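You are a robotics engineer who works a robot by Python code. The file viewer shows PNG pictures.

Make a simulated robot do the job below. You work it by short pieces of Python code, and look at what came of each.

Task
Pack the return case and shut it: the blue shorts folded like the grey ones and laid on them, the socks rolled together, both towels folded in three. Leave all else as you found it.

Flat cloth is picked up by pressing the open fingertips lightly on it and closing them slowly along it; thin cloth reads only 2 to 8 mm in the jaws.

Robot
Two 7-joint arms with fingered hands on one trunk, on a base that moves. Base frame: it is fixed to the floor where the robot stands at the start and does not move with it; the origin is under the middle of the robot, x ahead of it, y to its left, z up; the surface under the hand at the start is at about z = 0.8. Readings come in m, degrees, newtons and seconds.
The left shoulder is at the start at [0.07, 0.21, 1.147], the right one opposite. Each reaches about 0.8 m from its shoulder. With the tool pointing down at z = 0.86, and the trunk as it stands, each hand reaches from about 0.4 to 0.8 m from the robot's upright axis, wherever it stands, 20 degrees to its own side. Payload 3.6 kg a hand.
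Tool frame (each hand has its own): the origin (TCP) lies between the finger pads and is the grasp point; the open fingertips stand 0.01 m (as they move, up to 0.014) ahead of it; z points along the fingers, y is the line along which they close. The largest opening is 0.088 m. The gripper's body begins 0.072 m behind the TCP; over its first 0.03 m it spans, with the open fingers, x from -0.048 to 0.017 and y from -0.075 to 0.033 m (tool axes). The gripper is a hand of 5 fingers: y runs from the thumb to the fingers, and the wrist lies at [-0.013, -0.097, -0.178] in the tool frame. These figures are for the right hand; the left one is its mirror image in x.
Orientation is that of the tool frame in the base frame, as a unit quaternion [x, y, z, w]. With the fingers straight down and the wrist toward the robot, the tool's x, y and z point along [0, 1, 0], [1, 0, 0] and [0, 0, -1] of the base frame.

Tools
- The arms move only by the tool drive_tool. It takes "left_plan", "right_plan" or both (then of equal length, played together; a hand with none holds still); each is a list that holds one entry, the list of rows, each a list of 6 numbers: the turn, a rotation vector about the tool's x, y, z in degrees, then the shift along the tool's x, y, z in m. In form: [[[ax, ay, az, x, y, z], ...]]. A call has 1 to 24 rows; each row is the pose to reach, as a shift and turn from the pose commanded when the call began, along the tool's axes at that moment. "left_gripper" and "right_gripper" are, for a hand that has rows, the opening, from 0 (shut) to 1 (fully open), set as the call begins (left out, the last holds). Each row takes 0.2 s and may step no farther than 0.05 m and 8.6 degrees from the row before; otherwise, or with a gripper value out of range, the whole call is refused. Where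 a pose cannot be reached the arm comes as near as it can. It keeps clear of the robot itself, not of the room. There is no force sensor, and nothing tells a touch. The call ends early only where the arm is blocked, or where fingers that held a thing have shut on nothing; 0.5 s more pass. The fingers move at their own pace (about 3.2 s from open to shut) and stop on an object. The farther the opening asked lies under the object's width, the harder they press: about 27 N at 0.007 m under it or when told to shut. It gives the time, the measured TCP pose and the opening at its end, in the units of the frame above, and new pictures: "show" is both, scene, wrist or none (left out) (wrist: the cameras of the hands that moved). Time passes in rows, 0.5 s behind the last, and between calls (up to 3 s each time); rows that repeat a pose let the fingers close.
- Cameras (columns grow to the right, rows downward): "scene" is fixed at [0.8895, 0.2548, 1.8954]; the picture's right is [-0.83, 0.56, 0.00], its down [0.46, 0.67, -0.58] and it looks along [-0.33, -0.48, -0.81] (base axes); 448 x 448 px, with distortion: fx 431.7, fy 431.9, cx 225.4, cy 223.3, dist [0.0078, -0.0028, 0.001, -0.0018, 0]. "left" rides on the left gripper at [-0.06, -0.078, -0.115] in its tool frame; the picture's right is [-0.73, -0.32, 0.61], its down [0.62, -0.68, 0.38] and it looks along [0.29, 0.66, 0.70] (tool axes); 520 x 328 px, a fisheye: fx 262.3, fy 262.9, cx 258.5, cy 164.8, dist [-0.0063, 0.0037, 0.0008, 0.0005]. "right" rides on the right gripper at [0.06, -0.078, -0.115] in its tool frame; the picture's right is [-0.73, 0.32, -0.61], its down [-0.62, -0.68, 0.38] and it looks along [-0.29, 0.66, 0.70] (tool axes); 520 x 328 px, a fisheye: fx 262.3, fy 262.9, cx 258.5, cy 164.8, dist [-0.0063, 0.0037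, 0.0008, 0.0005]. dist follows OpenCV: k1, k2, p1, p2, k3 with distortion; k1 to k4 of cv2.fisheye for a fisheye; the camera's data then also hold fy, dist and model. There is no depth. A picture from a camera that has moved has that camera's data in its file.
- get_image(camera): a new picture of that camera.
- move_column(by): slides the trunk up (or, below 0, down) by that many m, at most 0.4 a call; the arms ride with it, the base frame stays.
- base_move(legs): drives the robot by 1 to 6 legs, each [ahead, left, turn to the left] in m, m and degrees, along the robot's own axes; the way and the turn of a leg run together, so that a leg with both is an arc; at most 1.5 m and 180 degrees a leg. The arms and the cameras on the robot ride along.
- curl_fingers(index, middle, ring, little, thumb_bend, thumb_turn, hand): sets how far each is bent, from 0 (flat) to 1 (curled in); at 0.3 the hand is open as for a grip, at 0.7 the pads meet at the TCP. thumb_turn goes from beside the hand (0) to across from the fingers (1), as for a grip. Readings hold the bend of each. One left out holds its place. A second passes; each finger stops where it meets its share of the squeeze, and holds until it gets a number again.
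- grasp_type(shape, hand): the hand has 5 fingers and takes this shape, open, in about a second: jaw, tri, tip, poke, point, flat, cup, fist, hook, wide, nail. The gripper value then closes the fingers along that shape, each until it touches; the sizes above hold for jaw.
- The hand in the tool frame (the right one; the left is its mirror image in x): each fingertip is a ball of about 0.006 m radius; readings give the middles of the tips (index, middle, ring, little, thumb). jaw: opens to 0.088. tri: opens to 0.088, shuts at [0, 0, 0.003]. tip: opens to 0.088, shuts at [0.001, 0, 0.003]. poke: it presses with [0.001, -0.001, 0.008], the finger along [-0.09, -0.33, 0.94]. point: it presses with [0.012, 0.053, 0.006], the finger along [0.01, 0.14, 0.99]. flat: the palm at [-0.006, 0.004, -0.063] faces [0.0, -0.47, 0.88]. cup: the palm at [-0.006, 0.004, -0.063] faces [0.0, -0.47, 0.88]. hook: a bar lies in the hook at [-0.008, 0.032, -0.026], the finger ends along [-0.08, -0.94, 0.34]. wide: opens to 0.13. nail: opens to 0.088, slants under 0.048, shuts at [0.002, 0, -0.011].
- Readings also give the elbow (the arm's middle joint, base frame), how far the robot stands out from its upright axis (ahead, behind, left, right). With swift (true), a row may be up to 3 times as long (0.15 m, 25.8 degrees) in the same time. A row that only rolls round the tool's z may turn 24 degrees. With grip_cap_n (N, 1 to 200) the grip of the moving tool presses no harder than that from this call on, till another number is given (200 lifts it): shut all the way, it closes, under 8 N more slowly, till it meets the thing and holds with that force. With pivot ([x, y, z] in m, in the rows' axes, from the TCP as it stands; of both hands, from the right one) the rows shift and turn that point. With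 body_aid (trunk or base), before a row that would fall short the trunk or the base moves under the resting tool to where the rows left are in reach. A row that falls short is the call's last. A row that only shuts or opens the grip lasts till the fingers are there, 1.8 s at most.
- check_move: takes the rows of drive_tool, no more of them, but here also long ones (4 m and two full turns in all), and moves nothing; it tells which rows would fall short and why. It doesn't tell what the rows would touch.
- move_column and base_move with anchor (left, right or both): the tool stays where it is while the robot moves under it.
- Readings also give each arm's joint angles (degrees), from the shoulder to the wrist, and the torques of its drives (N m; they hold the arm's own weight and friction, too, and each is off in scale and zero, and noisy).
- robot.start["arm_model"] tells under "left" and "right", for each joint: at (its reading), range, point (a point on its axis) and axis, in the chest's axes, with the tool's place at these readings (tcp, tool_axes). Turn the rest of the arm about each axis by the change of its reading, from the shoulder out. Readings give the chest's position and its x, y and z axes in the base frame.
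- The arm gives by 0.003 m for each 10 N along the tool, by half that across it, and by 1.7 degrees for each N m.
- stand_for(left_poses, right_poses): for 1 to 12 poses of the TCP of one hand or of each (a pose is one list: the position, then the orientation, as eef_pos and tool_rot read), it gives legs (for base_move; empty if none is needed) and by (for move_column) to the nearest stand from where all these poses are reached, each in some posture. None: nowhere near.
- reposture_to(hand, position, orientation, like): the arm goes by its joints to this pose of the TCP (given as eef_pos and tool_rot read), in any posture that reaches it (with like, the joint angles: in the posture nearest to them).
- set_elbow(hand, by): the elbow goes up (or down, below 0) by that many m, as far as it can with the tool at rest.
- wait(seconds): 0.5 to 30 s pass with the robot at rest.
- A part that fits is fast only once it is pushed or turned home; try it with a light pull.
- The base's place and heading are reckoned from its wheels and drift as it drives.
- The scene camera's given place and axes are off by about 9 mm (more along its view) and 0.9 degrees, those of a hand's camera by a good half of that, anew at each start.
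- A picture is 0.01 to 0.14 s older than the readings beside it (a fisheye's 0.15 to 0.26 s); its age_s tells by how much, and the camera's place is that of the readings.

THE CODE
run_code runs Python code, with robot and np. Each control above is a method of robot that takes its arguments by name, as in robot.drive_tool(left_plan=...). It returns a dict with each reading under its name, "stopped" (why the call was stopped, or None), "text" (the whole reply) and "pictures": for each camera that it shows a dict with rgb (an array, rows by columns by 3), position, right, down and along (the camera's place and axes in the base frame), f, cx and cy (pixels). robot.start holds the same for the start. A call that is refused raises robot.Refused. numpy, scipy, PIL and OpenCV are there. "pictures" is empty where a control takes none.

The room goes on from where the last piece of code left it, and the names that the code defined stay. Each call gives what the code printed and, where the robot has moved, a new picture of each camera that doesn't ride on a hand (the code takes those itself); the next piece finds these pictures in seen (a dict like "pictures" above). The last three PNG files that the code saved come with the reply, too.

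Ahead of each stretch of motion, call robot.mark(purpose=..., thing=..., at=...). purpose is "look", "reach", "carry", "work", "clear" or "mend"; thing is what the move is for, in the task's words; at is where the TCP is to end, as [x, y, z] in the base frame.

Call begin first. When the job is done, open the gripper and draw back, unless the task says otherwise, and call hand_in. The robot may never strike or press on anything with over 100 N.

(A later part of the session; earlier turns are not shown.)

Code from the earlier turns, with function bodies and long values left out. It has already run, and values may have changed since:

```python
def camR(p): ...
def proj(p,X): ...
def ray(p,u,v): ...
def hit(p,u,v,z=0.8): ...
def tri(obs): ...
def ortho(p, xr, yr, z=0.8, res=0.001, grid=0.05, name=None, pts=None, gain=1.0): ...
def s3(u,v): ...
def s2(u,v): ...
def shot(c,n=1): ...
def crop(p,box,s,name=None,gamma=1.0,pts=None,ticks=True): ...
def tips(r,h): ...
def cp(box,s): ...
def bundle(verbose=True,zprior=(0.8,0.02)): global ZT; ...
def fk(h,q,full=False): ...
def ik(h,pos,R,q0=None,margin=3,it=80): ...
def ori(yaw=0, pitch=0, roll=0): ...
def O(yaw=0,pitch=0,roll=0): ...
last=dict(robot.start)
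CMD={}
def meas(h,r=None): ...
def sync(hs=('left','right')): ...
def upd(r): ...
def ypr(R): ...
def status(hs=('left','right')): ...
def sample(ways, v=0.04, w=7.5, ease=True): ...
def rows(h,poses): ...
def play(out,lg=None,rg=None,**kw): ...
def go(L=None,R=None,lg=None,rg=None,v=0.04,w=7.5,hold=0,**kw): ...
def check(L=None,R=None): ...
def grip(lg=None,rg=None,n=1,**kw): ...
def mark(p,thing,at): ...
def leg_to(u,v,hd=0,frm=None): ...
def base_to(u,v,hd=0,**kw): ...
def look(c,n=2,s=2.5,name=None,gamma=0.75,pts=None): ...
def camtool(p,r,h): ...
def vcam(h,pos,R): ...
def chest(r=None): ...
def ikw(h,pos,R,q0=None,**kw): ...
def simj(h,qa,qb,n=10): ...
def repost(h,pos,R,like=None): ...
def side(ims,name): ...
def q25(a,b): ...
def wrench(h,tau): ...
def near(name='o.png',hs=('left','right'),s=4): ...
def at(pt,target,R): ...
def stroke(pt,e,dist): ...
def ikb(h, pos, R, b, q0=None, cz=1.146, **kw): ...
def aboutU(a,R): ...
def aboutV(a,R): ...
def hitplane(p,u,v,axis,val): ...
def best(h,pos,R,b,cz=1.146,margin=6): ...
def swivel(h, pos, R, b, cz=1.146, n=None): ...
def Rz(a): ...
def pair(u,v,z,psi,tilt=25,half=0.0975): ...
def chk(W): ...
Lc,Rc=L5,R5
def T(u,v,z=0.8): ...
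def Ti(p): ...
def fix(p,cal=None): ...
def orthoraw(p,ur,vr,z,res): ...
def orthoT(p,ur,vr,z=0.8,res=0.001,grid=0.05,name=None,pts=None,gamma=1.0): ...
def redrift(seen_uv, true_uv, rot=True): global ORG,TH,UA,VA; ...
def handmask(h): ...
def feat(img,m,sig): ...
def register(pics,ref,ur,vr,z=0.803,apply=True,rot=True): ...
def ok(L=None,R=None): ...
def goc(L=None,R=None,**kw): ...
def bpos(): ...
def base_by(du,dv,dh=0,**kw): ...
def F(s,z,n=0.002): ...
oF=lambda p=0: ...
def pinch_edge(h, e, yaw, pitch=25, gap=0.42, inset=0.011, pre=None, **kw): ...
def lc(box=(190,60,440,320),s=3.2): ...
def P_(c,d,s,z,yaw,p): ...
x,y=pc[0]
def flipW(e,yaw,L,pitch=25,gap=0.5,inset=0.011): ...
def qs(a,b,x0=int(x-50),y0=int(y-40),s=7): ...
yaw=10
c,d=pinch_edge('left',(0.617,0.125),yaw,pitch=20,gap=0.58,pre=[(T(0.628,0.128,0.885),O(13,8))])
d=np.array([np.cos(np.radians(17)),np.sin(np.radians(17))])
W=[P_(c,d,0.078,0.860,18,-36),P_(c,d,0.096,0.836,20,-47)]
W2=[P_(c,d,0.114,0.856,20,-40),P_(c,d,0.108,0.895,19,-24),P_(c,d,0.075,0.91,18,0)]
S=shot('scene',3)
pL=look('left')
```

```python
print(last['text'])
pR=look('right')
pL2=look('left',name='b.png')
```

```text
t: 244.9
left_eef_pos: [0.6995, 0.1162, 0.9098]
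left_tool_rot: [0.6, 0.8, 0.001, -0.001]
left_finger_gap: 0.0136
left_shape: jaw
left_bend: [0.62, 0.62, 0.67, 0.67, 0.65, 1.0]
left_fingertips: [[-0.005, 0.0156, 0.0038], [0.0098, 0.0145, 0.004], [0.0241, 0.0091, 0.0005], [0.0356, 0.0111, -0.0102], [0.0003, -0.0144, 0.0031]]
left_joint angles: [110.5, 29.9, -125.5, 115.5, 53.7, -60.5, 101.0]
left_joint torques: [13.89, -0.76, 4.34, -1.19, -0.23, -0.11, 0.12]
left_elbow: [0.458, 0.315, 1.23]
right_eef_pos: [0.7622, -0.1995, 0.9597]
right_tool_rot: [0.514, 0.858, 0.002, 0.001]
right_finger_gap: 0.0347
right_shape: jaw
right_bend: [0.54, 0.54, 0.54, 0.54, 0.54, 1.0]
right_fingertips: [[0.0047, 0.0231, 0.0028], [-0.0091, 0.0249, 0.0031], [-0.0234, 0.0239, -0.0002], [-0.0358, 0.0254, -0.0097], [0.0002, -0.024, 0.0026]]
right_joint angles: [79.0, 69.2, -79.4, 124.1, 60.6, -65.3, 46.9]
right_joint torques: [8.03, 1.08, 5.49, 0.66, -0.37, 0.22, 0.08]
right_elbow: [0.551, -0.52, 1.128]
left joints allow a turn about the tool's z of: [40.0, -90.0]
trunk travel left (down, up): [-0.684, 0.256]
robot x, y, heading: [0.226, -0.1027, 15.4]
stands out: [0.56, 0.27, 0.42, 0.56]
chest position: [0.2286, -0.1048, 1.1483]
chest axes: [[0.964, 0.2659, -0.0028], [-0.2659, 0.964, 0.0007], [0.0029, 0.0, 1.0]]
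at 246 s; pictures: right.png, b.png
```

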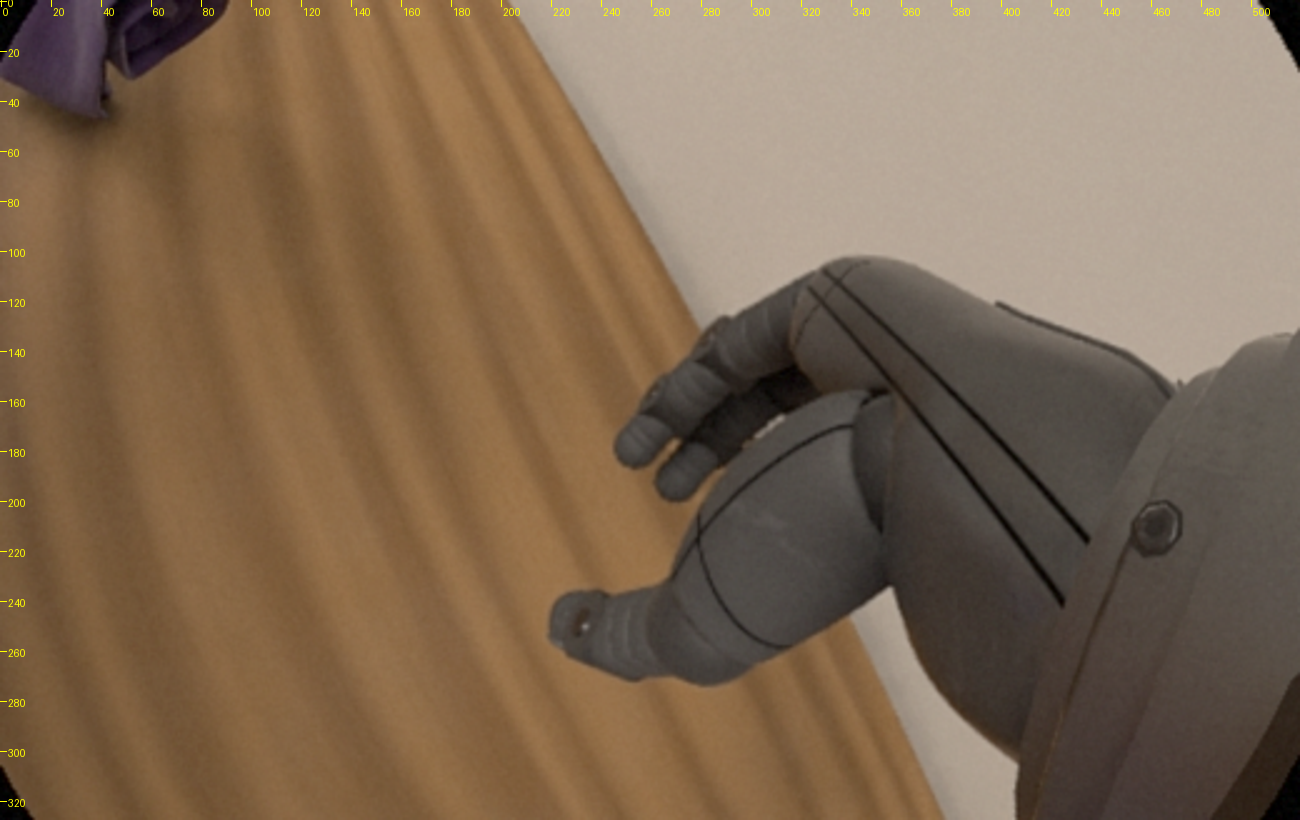

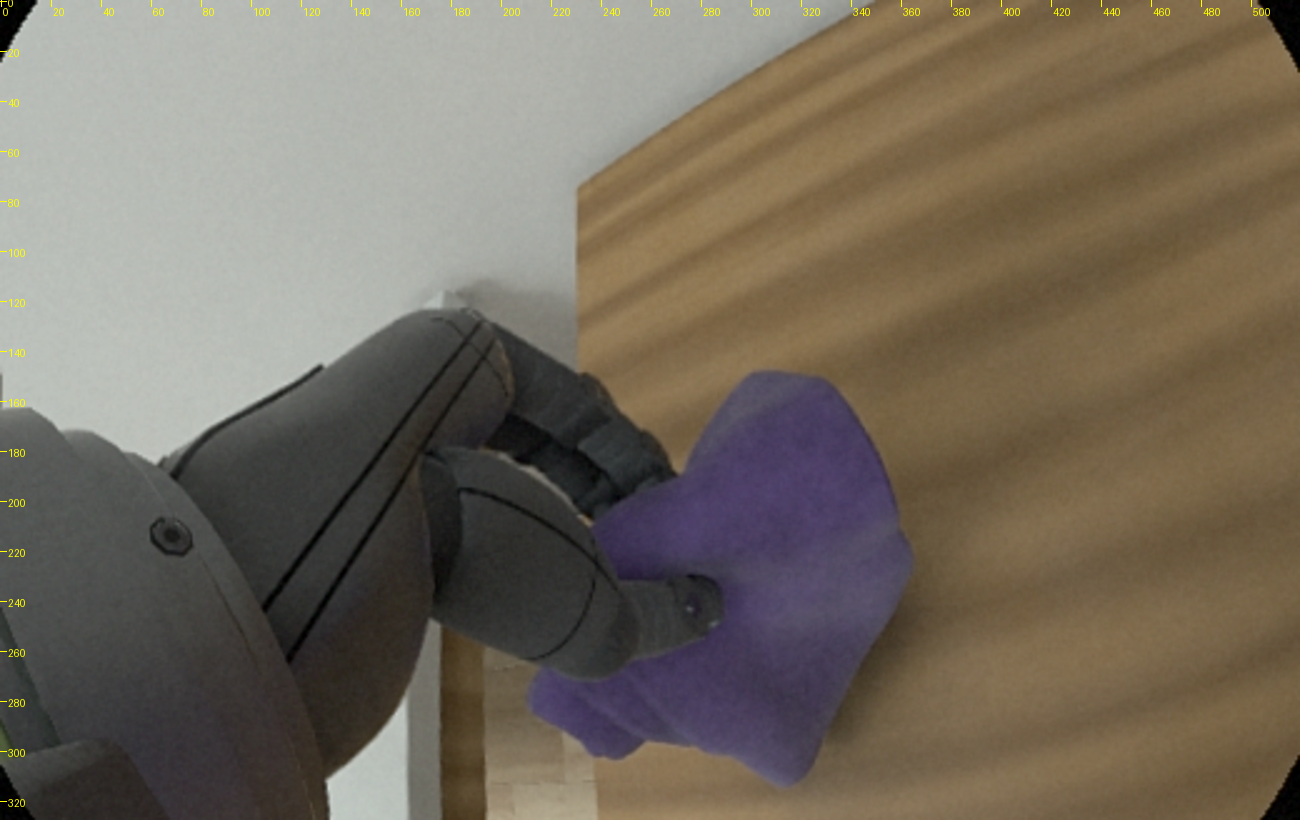

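```python
for b in [(0.20,-1.30,0),(0.25,-1.30,0),(0.25,-1.35,0),(0.27,-1.3,-10)]:
  for cz in (1.2,1.307):
    print(b,cz)
    for (u,v,z,yw,p) in [(0.80,-1.42,1.03,-80,0),(0.80,-1.42,0.92,-85,0),(0.80,-1.39,0.87,-85,-15),(0.80,-1.42,0.842,-85,-45),(0.74,-1.42,0.842,-85,-45)]:
        print('    ',(u,v,z,yw,p),swivel('left',T(u,v,z),O(yw,p),b,cz=cz))
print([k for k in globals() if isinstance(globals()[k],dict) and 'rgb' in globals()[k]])
```

```text
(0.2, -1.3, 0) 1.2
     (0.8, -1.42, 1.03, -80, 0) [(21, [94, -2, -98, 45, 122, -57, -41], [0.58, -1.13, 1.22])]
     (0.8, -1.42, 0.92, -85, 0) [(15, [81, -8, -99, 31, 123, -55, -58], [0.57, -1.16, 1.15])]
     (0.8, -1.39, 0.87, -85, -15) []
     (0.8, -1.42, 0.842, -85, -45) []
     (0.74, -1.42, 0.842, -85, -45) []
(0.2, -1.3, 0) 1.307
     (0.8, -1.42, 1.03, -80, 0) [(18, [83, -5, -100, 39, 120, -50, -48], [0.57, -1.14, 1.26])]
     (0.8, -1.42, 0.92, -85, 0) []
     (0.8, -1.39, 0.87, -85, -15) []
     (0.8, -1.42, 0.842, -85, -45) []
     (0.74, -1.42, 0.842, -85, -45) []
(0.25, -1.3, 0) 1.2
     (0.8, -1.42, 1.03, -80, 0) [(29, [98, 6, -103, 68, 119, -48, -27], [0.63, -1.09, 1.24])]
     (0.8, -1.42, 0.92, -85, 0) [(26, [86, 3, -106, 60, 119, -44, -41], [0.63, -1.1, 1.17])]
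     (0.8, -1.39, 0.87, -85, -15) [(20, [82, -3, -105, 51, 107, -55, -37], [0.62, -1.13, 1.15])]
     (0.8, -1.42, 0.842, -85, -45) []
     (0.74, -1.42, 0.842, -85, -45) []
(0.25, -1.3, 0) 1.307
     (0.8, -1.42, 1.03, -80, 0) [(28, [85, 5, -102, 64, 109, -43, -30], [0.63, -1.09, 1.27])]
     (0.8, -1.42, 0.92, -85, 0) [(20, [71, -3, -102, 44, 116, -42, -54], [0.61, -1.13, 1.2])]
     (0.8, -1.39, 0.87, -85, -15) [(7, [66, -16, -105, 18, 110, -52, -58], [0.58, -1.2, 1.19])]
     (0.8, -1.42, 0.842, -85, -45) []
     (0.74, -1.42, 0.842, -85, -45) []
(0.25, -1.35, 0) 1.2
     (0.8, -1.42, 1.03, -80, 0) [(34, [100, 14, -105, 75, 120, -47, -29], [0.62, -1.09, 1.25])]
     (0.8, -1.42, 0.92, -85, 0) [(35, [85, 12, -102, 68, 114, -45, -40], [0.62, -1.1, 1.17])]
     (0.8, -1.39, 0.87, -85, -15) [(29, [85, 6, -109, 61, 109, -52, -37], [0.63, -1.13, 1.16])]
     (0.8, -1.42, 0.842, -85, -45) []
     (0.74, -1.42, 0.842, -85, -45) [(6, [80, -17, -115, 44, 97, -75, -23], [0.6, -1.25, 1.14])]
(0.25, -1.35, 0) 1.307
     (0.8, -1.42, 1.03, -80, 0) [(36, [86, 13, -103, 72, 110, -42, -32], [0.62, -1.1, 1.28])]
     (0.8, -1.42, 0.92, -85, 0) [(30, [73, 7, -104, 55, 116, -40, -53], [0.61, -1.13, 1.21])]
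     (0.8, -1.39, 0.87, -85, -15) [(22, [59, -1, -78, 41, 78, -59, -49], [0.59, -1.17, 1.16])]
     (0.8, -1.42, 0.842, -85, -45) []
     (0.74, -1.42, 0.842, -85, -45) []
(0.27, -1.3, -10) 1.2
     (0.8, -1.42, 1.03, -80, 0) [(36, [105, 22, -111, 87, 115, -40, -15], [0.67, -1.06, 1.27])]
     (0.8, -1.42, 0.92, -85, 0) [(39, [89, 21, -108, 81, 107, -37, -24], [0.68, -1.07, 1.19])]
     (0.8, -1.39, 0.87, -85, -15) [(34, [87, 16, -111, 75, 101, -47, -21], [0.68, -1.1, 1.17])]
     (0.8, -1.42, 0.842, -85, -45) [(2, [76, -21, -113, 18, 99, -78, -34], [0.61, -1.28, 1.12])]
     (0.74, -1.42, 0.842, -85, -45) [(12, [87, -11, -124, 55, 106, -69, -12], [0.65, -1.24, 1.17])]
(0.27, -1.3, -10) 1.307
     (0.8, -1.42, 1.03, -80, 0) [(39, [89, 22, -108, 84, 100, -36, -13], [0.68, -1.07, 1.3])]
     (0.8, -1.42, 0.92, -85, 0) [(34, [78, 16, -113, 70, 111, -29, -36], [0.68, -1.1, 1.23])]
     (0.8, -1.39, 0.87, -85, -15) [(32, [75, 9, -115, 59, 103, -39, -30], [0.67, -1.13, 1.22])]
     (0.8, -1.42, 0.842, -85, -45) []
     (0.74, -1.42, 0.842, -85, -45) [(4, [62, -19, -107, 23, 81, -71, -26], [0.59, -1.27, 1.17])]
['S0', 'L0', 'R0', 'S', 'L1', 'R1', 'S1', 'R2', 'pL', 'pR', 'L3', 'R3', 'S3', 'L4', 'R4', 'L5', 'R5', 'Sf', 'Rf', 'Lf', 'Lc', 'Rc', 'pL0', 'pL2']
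at 246 s; pictures: none, as the robot has not moved
```

```python
for nm,pl,pr in [('tail right corner',(910,560),(100,112)),('tail left corner',(795,783),(5,75))]:
    X,res=tri([(fix(pL2),*q25(*pl)),(fix(pR),*q25(*pr))]); print(nm,Ti(X),res, Ti(hit(fix(pL2),*q25(*pl),0.803)),Ti(hit(fix(pR),*q25(*pr),0.803)))
pR=shot('right',6); crop(pR,(0,0,110,70),10,'a.png',gamma=0.6)
```

```text
tail right corner [0.70939492 0.11360468 0.8259    ] [0.0025 0.0025] [0.71825463 0.1193012  0.803     ] [0.70885954 0.13686837 0.803     ]
tail left corner [0.64993573 0.17653245 0.8065    ] [0.0022 0.0022] [0.64766041 0.17785242 0.803     ] [0.65158237 0.18120379 0.803     ]
at 246 s; pictures: a.png
```

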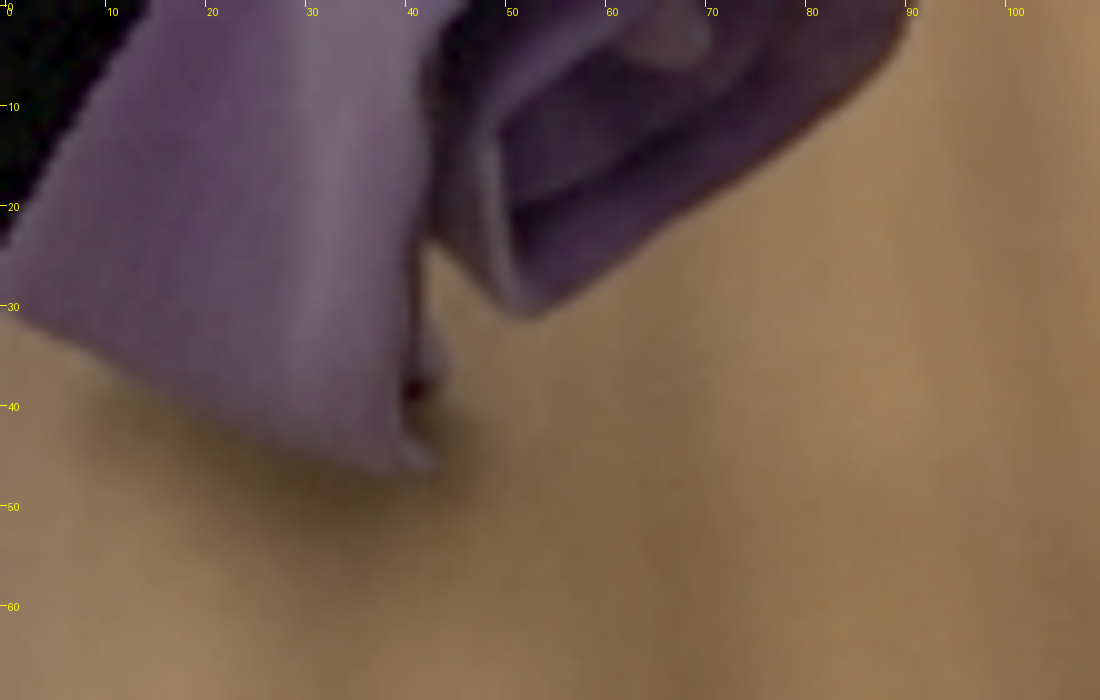

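```python
mark('mend','socks',T(0.678,0.138,0.838))
W=[(T(0.685,0.139,0.897),O(18,5)),(T(0.645,0.120,0.877),O(16,6)),(T(0.632,0.114,0.862),O(15,-4)),(T(0.657,0.124,0.855),O(15,-28)),(T(0.678,0.132,0.838),O(16,-47))]
goc(L=W[:3],lg=0.1,v=0.025)
pL=look('left',name='b.png'); pR=shot('right',4); crop(pR,(0,0,110,70),8,'a.png',gamma=0.6)
status(['left'])
```

```text
left uvz [0.6327 0.1134 0.8618] ypr [15.1 -4.  -0.1] err mm [ 0.7 -0.6 -0.2] gap 0.0074 q [104.9, 28.9, -127.5, 127.0, 45.3, -65.7, 111.8] elb [0.468, 0.313, 1.204]
base [ 0.241 -0.085] 17.3 chest z 1.149 t 247.1
at 247 s; pictures: scene, b.png, a.png
```

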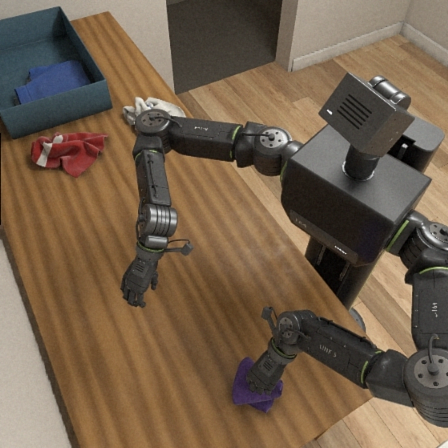

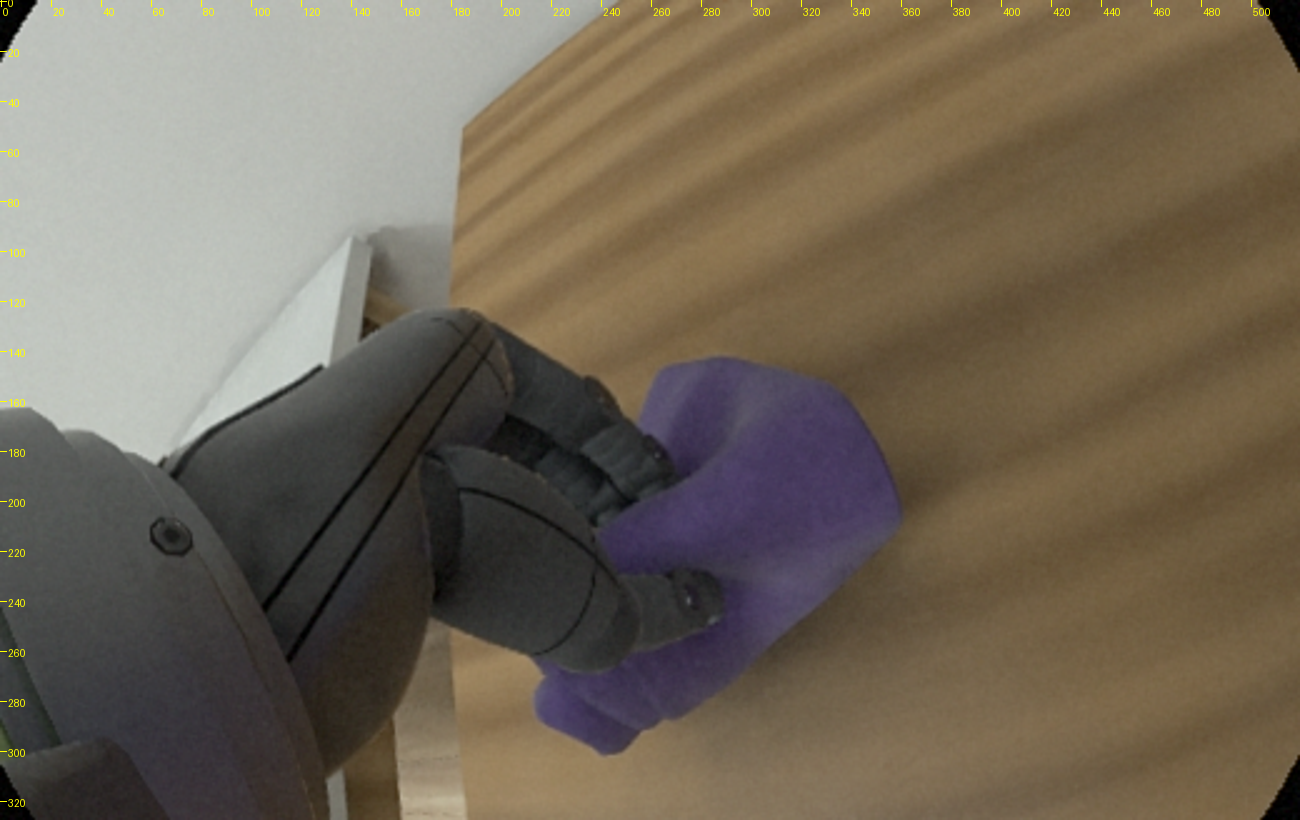

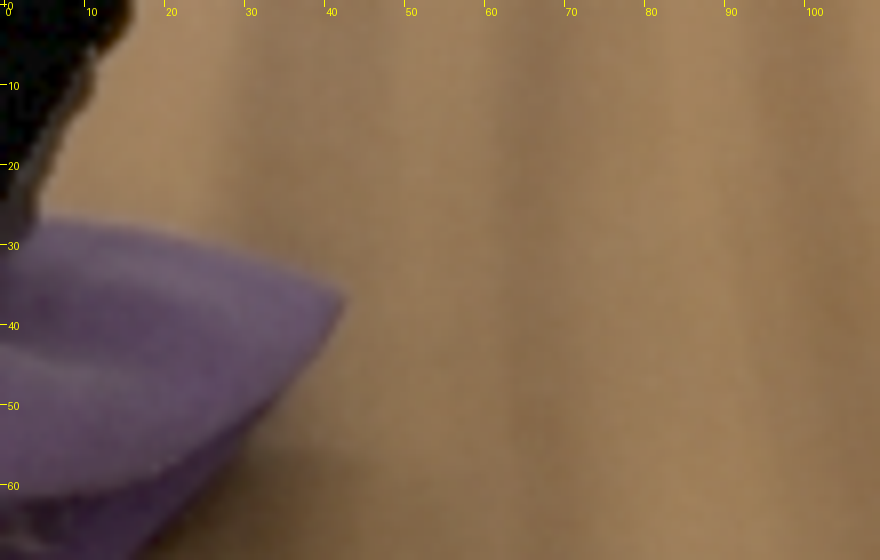

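```python
goc(L=[(T(0.660,0.125,0.856),O(16,-28)),(T(0.684,0.135,0.838),O(18,-47))],v=0.025)
mark('clear','socks',T(0.67,0.13,0.91))
play({'left':[CMD['left']]*7},lg=0.6)
status(['left']); print(last['left_fingertips'])
pL=look('left',name='b.png')
```

```text
left uvz [0.685  0.1347 0.8396] ypr [ 18.2 -46.6  -0.1] err mm [ 1.  -0.3  1.6] gap 0.0567 q [93.8, 19.4, -118.8, 75.7, 109.3, -70.2, 50.6] elb [0.504, 0.271, 1.154]
base [ 0.241 -0.085] 17.3 chest z 1.1481 t 251.7
[[-0.0051, 0.0322, 0.004], [0.0095, 0.0324, 0.0041], [0.0231, 0.0323, -0.0005], [0.0364, 0.0349, -0.0095], [0.0001, -0.0332, 0.003]]
at 252 s; pictures: scene, b.png
```

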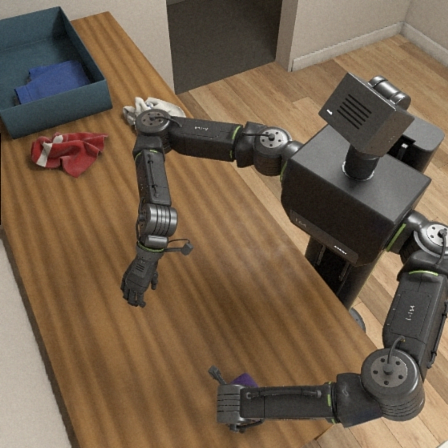

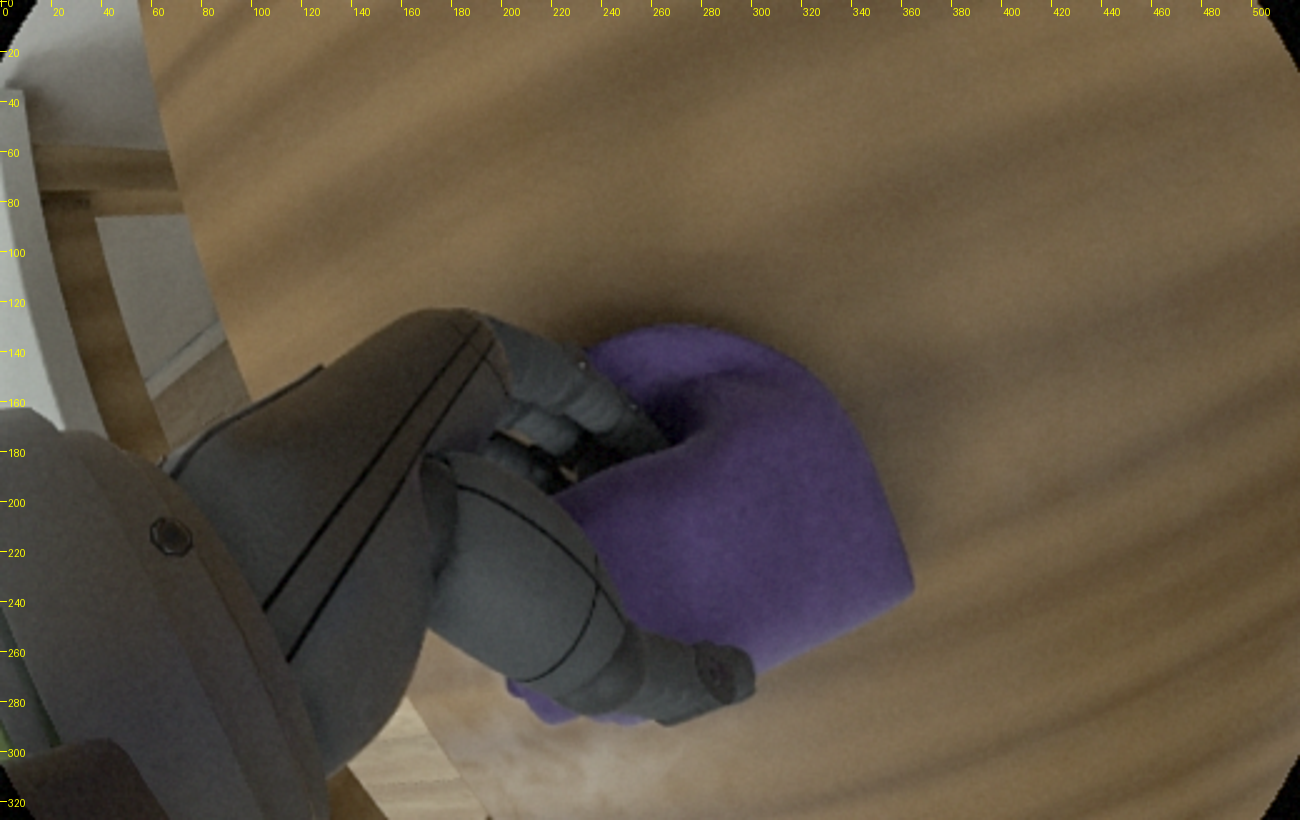

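```python
goc(L=[(T(0.708,0.143,0.853),O(18,-44)),(T(0.712,0.144,0.89),O(20,-30)),(T(0.665,0.128,0.915),O(24,0))],lg=0.95,v=0.03)
S=shot('scene',3); crop(S,(int(x-60),int(y-40),int(x+40),int(y+60)),7,'a.png',gamma=0.75)
pL=look('left'); pR=shot('right',4); crop(pR,(0,0,110,90),8,'b.png',gamma=0.6); status(['left'])
```

```text
left uvz [0.6658 0.1277 0.9145] ypr [24.1  0.3  0. ] err mm [ 0.8 -0.3 -0.5] gap 0.0812 q [113.6, 26.6, -126.7, 124.4, 54.0, -68.3, 115.4] elb [0.464, 0.3, 1.247]
base [ 0.241 -0.085] 17.3 chest z 1.1486 t 253.7
at 254 s; pictures: scene, a.png, left.png, b.png
```

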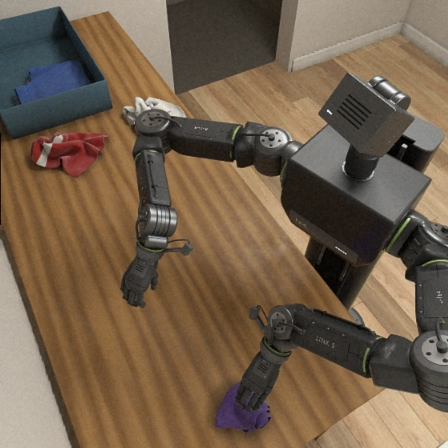

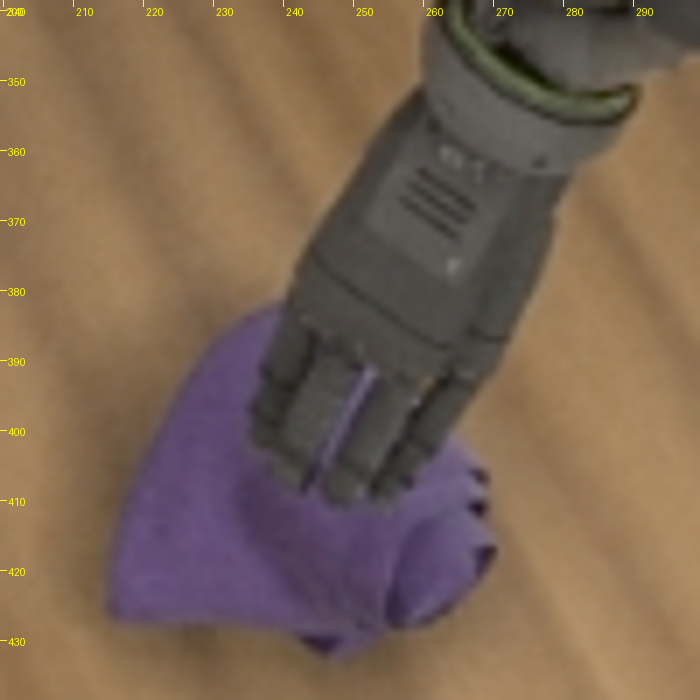

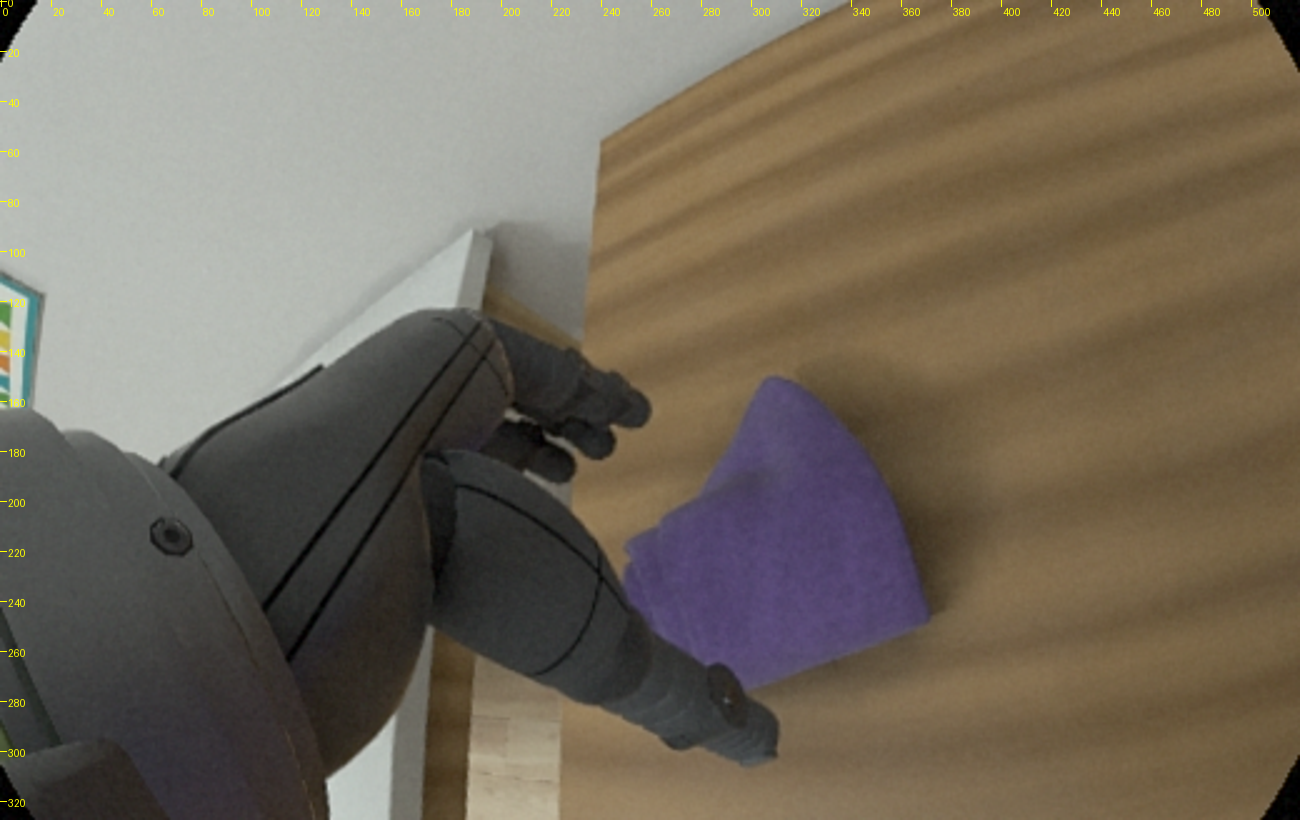

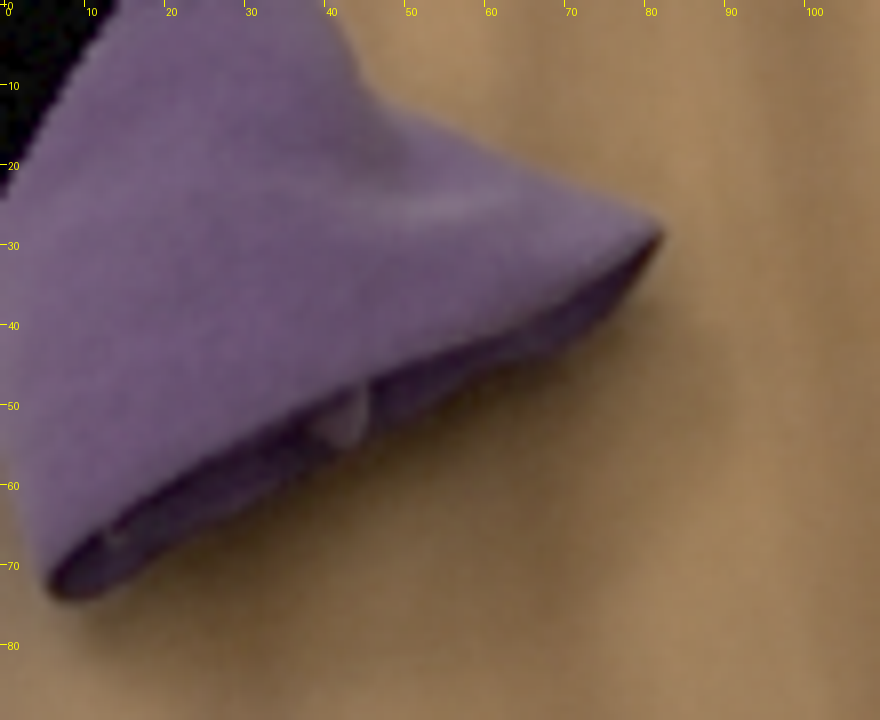

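```python
a=orthoT(fix(S),(0.57,0.82),(0.02,0.27),0.825,0.0005,gamma=0.75)
b=orthoT(fix(pL),(0.57,0.82),(0.02,0.27),0.825,0.0005,gamma=0.75)
c_=orthoT(fix(pR),(0.57,0.82),(0.02,0.27),0.825,0.0005,gamma=0.75)
side([a,b,c_],'a.png')
qa=lambda a,b:(int(x-60)+a/7-.5,int(y-40)+b/7-.5); qb=lambda a,b:(a/8-.5,b/8-.5)
X,res=tri([(fix(S),*qa(110,615)),(fix(pL),*q25(772,378)),(fix(pR),*qb(663,232))]); print('wedge tip',Ti(X),res)
X,res=tri([(fix(pL),*q25(930,615)),(fix(pR),*qb(50,585))]); print('rear right',Ti(X),res)
```

```text
wedge tip [0.77094939 0.14560182 0.815     ] [0.0021 0.0018 0.0012]
rear right [0.660238   0.09373316 0.8068    ] [0. 0.]
at 254 s; pictures: a.png
```

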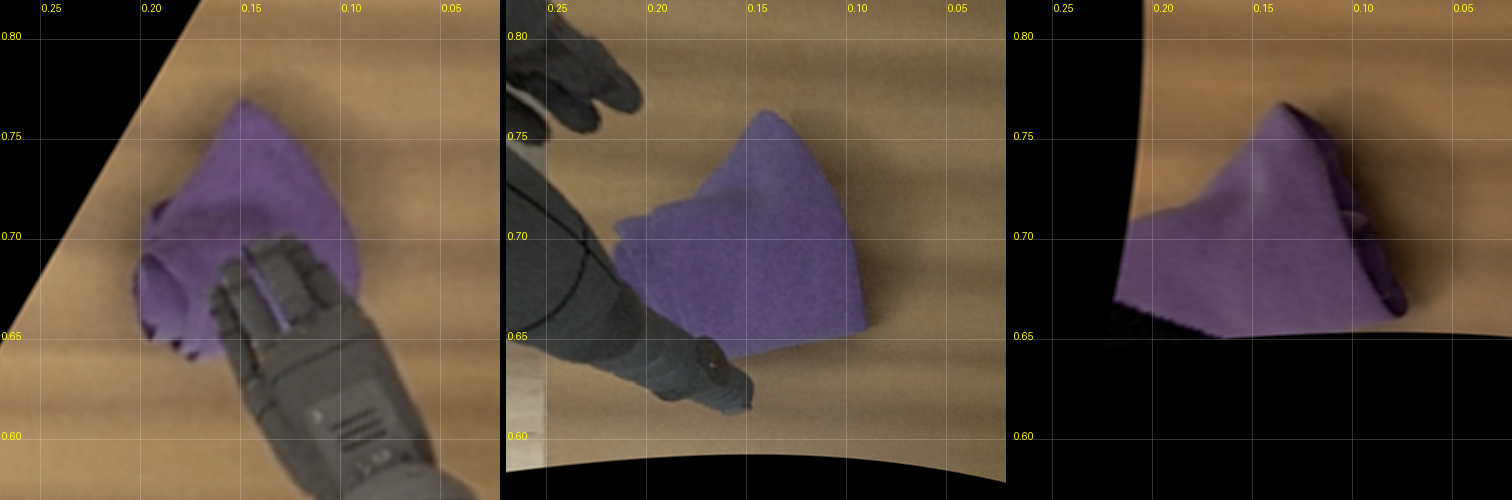

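```python
mark('reach','socks',T(0.683,0.150,0.813))
Rg=O(18,0)
goc(L=[(T(0.682,0.149,0.87),Rg),(T(0.683,0.150,0.8135),Rg)],lg=1.0,v=[0.03,0.02])
play({'left':[CMD['left']]*13},lg=0.2)
status(['left'])
mark('carry','socks',T(0.80,-1.41,0.82))
goc(L=[(T(0.683,0.150,0.85),Rg),(T(0.69,0.14,0.90),Rg)],v=0.025)
S=shot('scene',3); crop(S,(int(x-60),int(y-40),int(x+40),int(y+60)),7,'a.png',gamma=0.75)
pL=look('left'); pR=shot('right',4); crop(pR,(0,0,110,90),8,'b.png',gamma=0.6); status(['left'])
```

```text
left uvz [0.6841 0.1509 0.8148] ypr [18.4  0.3  0.1] err mm [1.1 0.9 1.3] gap 0.0201 q [93.6, 31.0, -125.2, 114.0, 35.5, -63.4, 108.0] elb [0.466, 0.322, 1.15]
base [ 0.241 -0.085] 17.3 chest z 1.1496 t 259.6
left uvz [0.6906 0.1402 0.8995] ypr [18.4  0.1  0.1] err mm [ 0.6  0.2 -0.5] gap 0.018 q [105.5, 31.7, -121.1, 118.9, 49.9, -66.2, 102.3] elb [0.458, 0.323, 1.206]
base [ 0.241 -0.085] 17.3 chest z 1.1475 t 261.0
at 262 s; pictures: scene, a.png, left.png, b.png
```

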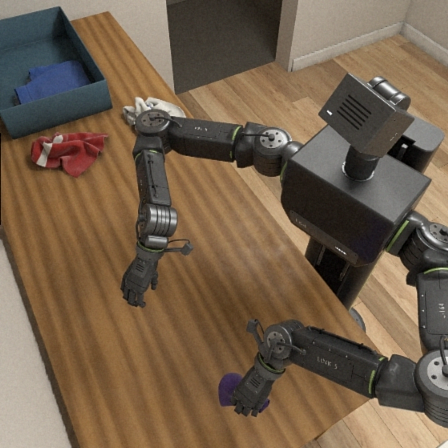

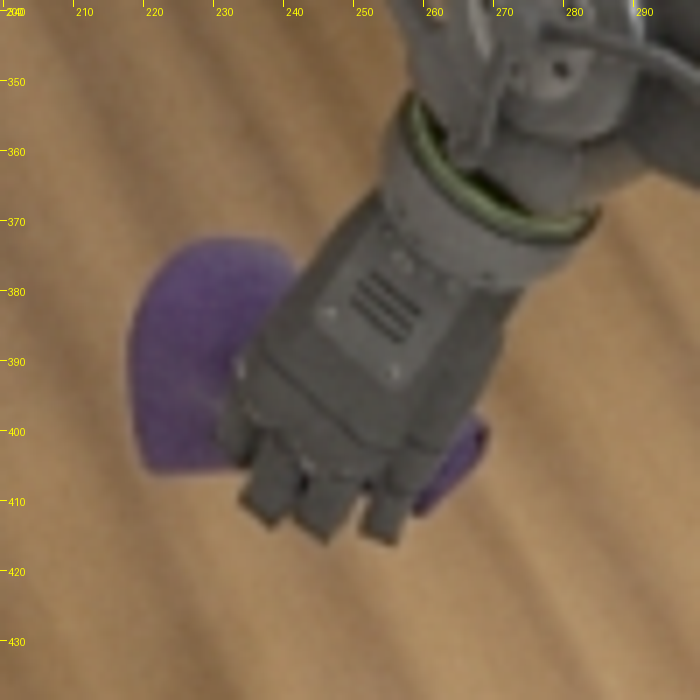

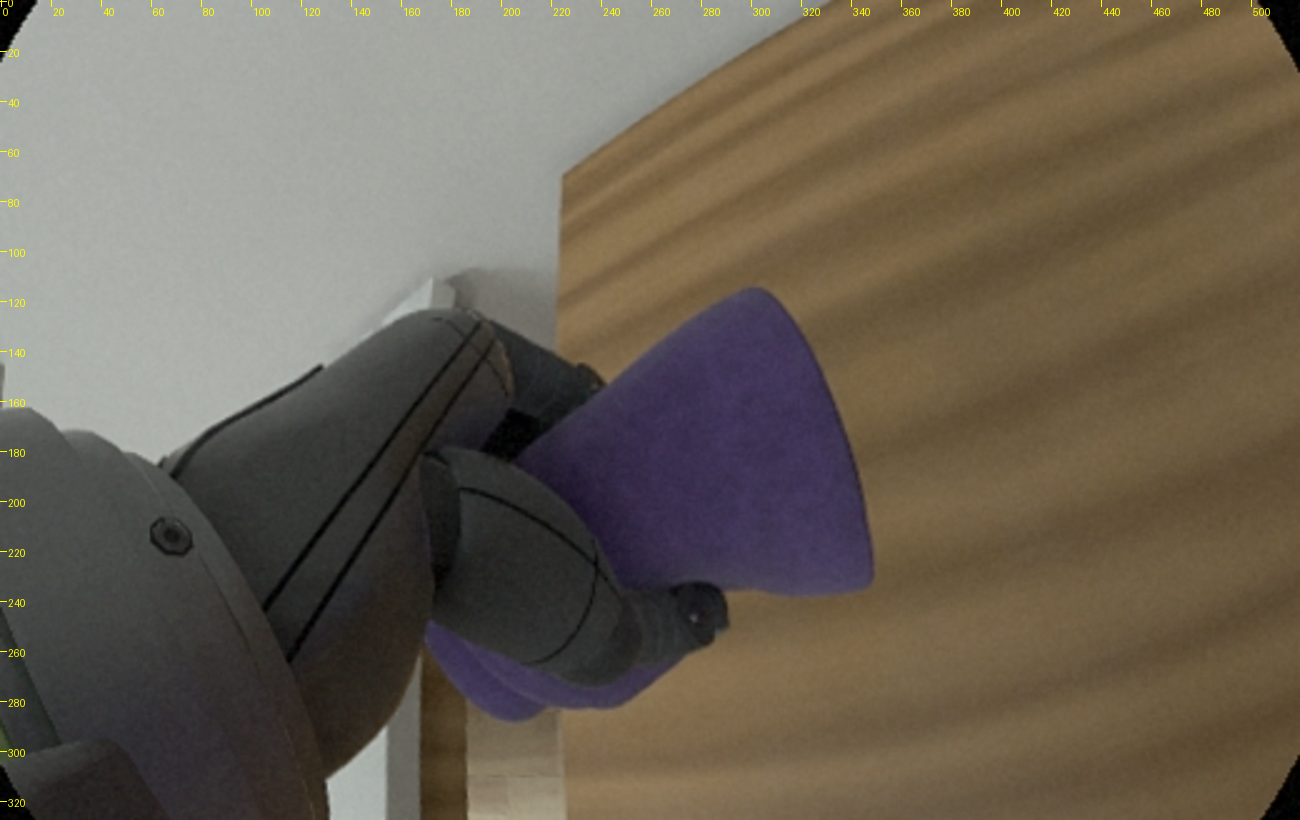

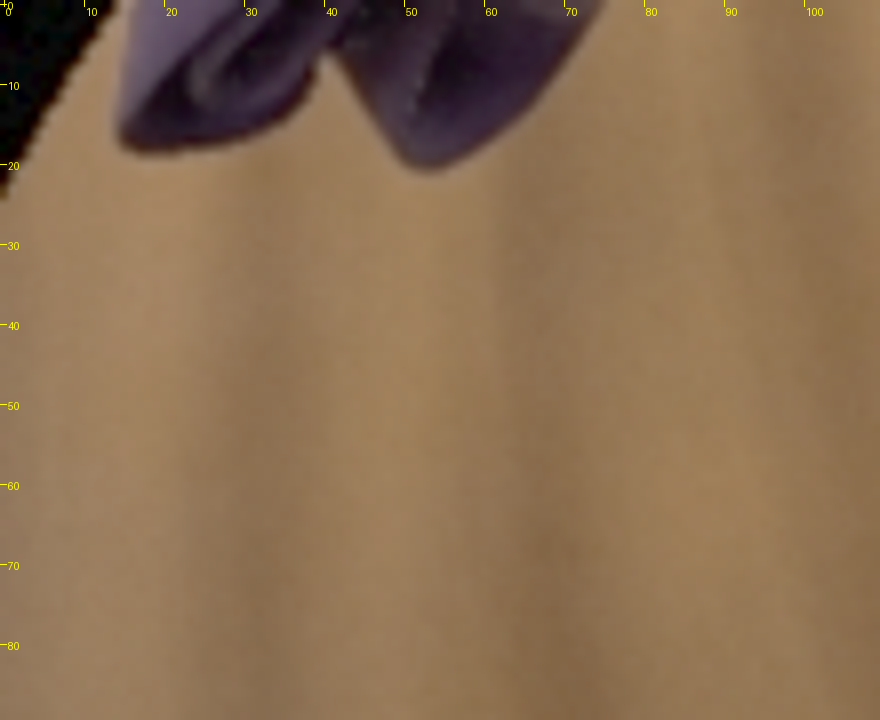

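```python
for b in [(0.21,-1.30,0),(0.24,-1.33,0)]:
  for cz in (1.2,1.25):
    print(b,cz)
    for (u,v,z,yw,p) in [(0.86,-1.37,0.82,0,0),(0.86,-1.37,0.82,-45,0),(0.85,-1.39,0.82,-80,0),(0.80,-1.41,0.82,-85,0),(0.70,-1.41,0.82,-85,0)]:
        print('    ',(u,v,z,yw,p),swivel('left',T(u,v,z),O(yw,p),b,cz=cz))
crop(Lc,(0,0,520,328),2.2,'a.png',gamma=0.6); crop(Rc,(0,0,520,328),2.2,'b.png',gamma=0.6)
orthoT(fix(S),(0.3,1.05),(-1.7,-0.7),0.82,0.001,name='c.png',gamma=0.6)
```

```text
(0.21, -1.3, 0) 1.2
     (0.86, -1.37, 0.82, 0, 0) [(13, [65, -10, -85, 35, 35, -53, 62], [0.55, -1.17, 1.08])]
     (0.86, -1.37, 0.82, -45, 0) [(17, [71, -6, -100, 29, 96, -34, -14], [0.56, -1.15, 1.1])]
     (0.85, -1.39, 0.82, -80, 0) []
     (0.8, -1.41, 0.82, -85, 0) []
     (0.7, -1.41, 0.82, -85, 0) [(31, [59, 9, -82, 71, 78, -50, -30], [0.55, -1.07, 1.05])]
(0.21, -1.3, 0) 1.25
     (0.86, -1.37, 0.82, 0, 0) []
     (0.86, -1.37, 0.82, -45, 0) []
     (0.85, -1.39, 0.82, -80, 0) []
     (0.8, -1.41, 0.82, -85, 0) []
     (0.7, -1.41, 0.82, -85, 0) [(29, [58, 6, -89, 63, 85, -42, -37], [0.54, -1.09, 1.09])]
(0.24, -1.33, 0) 1.2
     (0.86, -1.37, 0.82, 0, 0) [(25, [73, 2, -104, 58, 43, -56, 79], [0.6, -1.14, 1.1])]
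     (0.86, -1.37, 0.82, -45, 0) [(31, [73, 8, -101, 55, 78, -33, 8], [0.6, -1.1, 1.1])]
     (0.85, -1.39, 0.82, -80, 0) [(17, [71, -6, -98, 23, 124, -50, -68], [0.59, -1.18, 1.1])]
     (0.8, -1.41, 0.82, -85, 0) [(27, [73, 4, -102, 49, 116, -43, -55], [0.6, -1.13, 1.1])]
     (0.7, -1.41, 0.82, -85, 0) [(31, [57, 17, -83, 84, 74, -50, -24], [0.57, -1.06, 1.04])]
(0.24, -1.33, 0) 1.25
     (0.86, -1.37, 0.82, 0, 0) [(22, [60, -1, -87, 48, 28, -54, 69], [0.58, -1.16, 1.1])]
     (0.86, -1.37, 0.82, -45, 0) [(26, [69, 3, -106, 43, 88, -26, -2], [0.59, -1.13, 1.13])]
     (0.85, -1.39, 0.82, -80, 0) []
     (0.8, -1.41, 0.82, -85, 0) [(21, [66, -2, -99, 36, 119, -43, -66], [0.59, -1.16, 1.12])]
     (0.7, -1.41, 0.82, -85, 0) [(38, [57, 15, -90, 76, 78, -41, -29], [0.57, -1.07, 1.09])]
at 262 s; pictures: a.png, b.png, c.png
```

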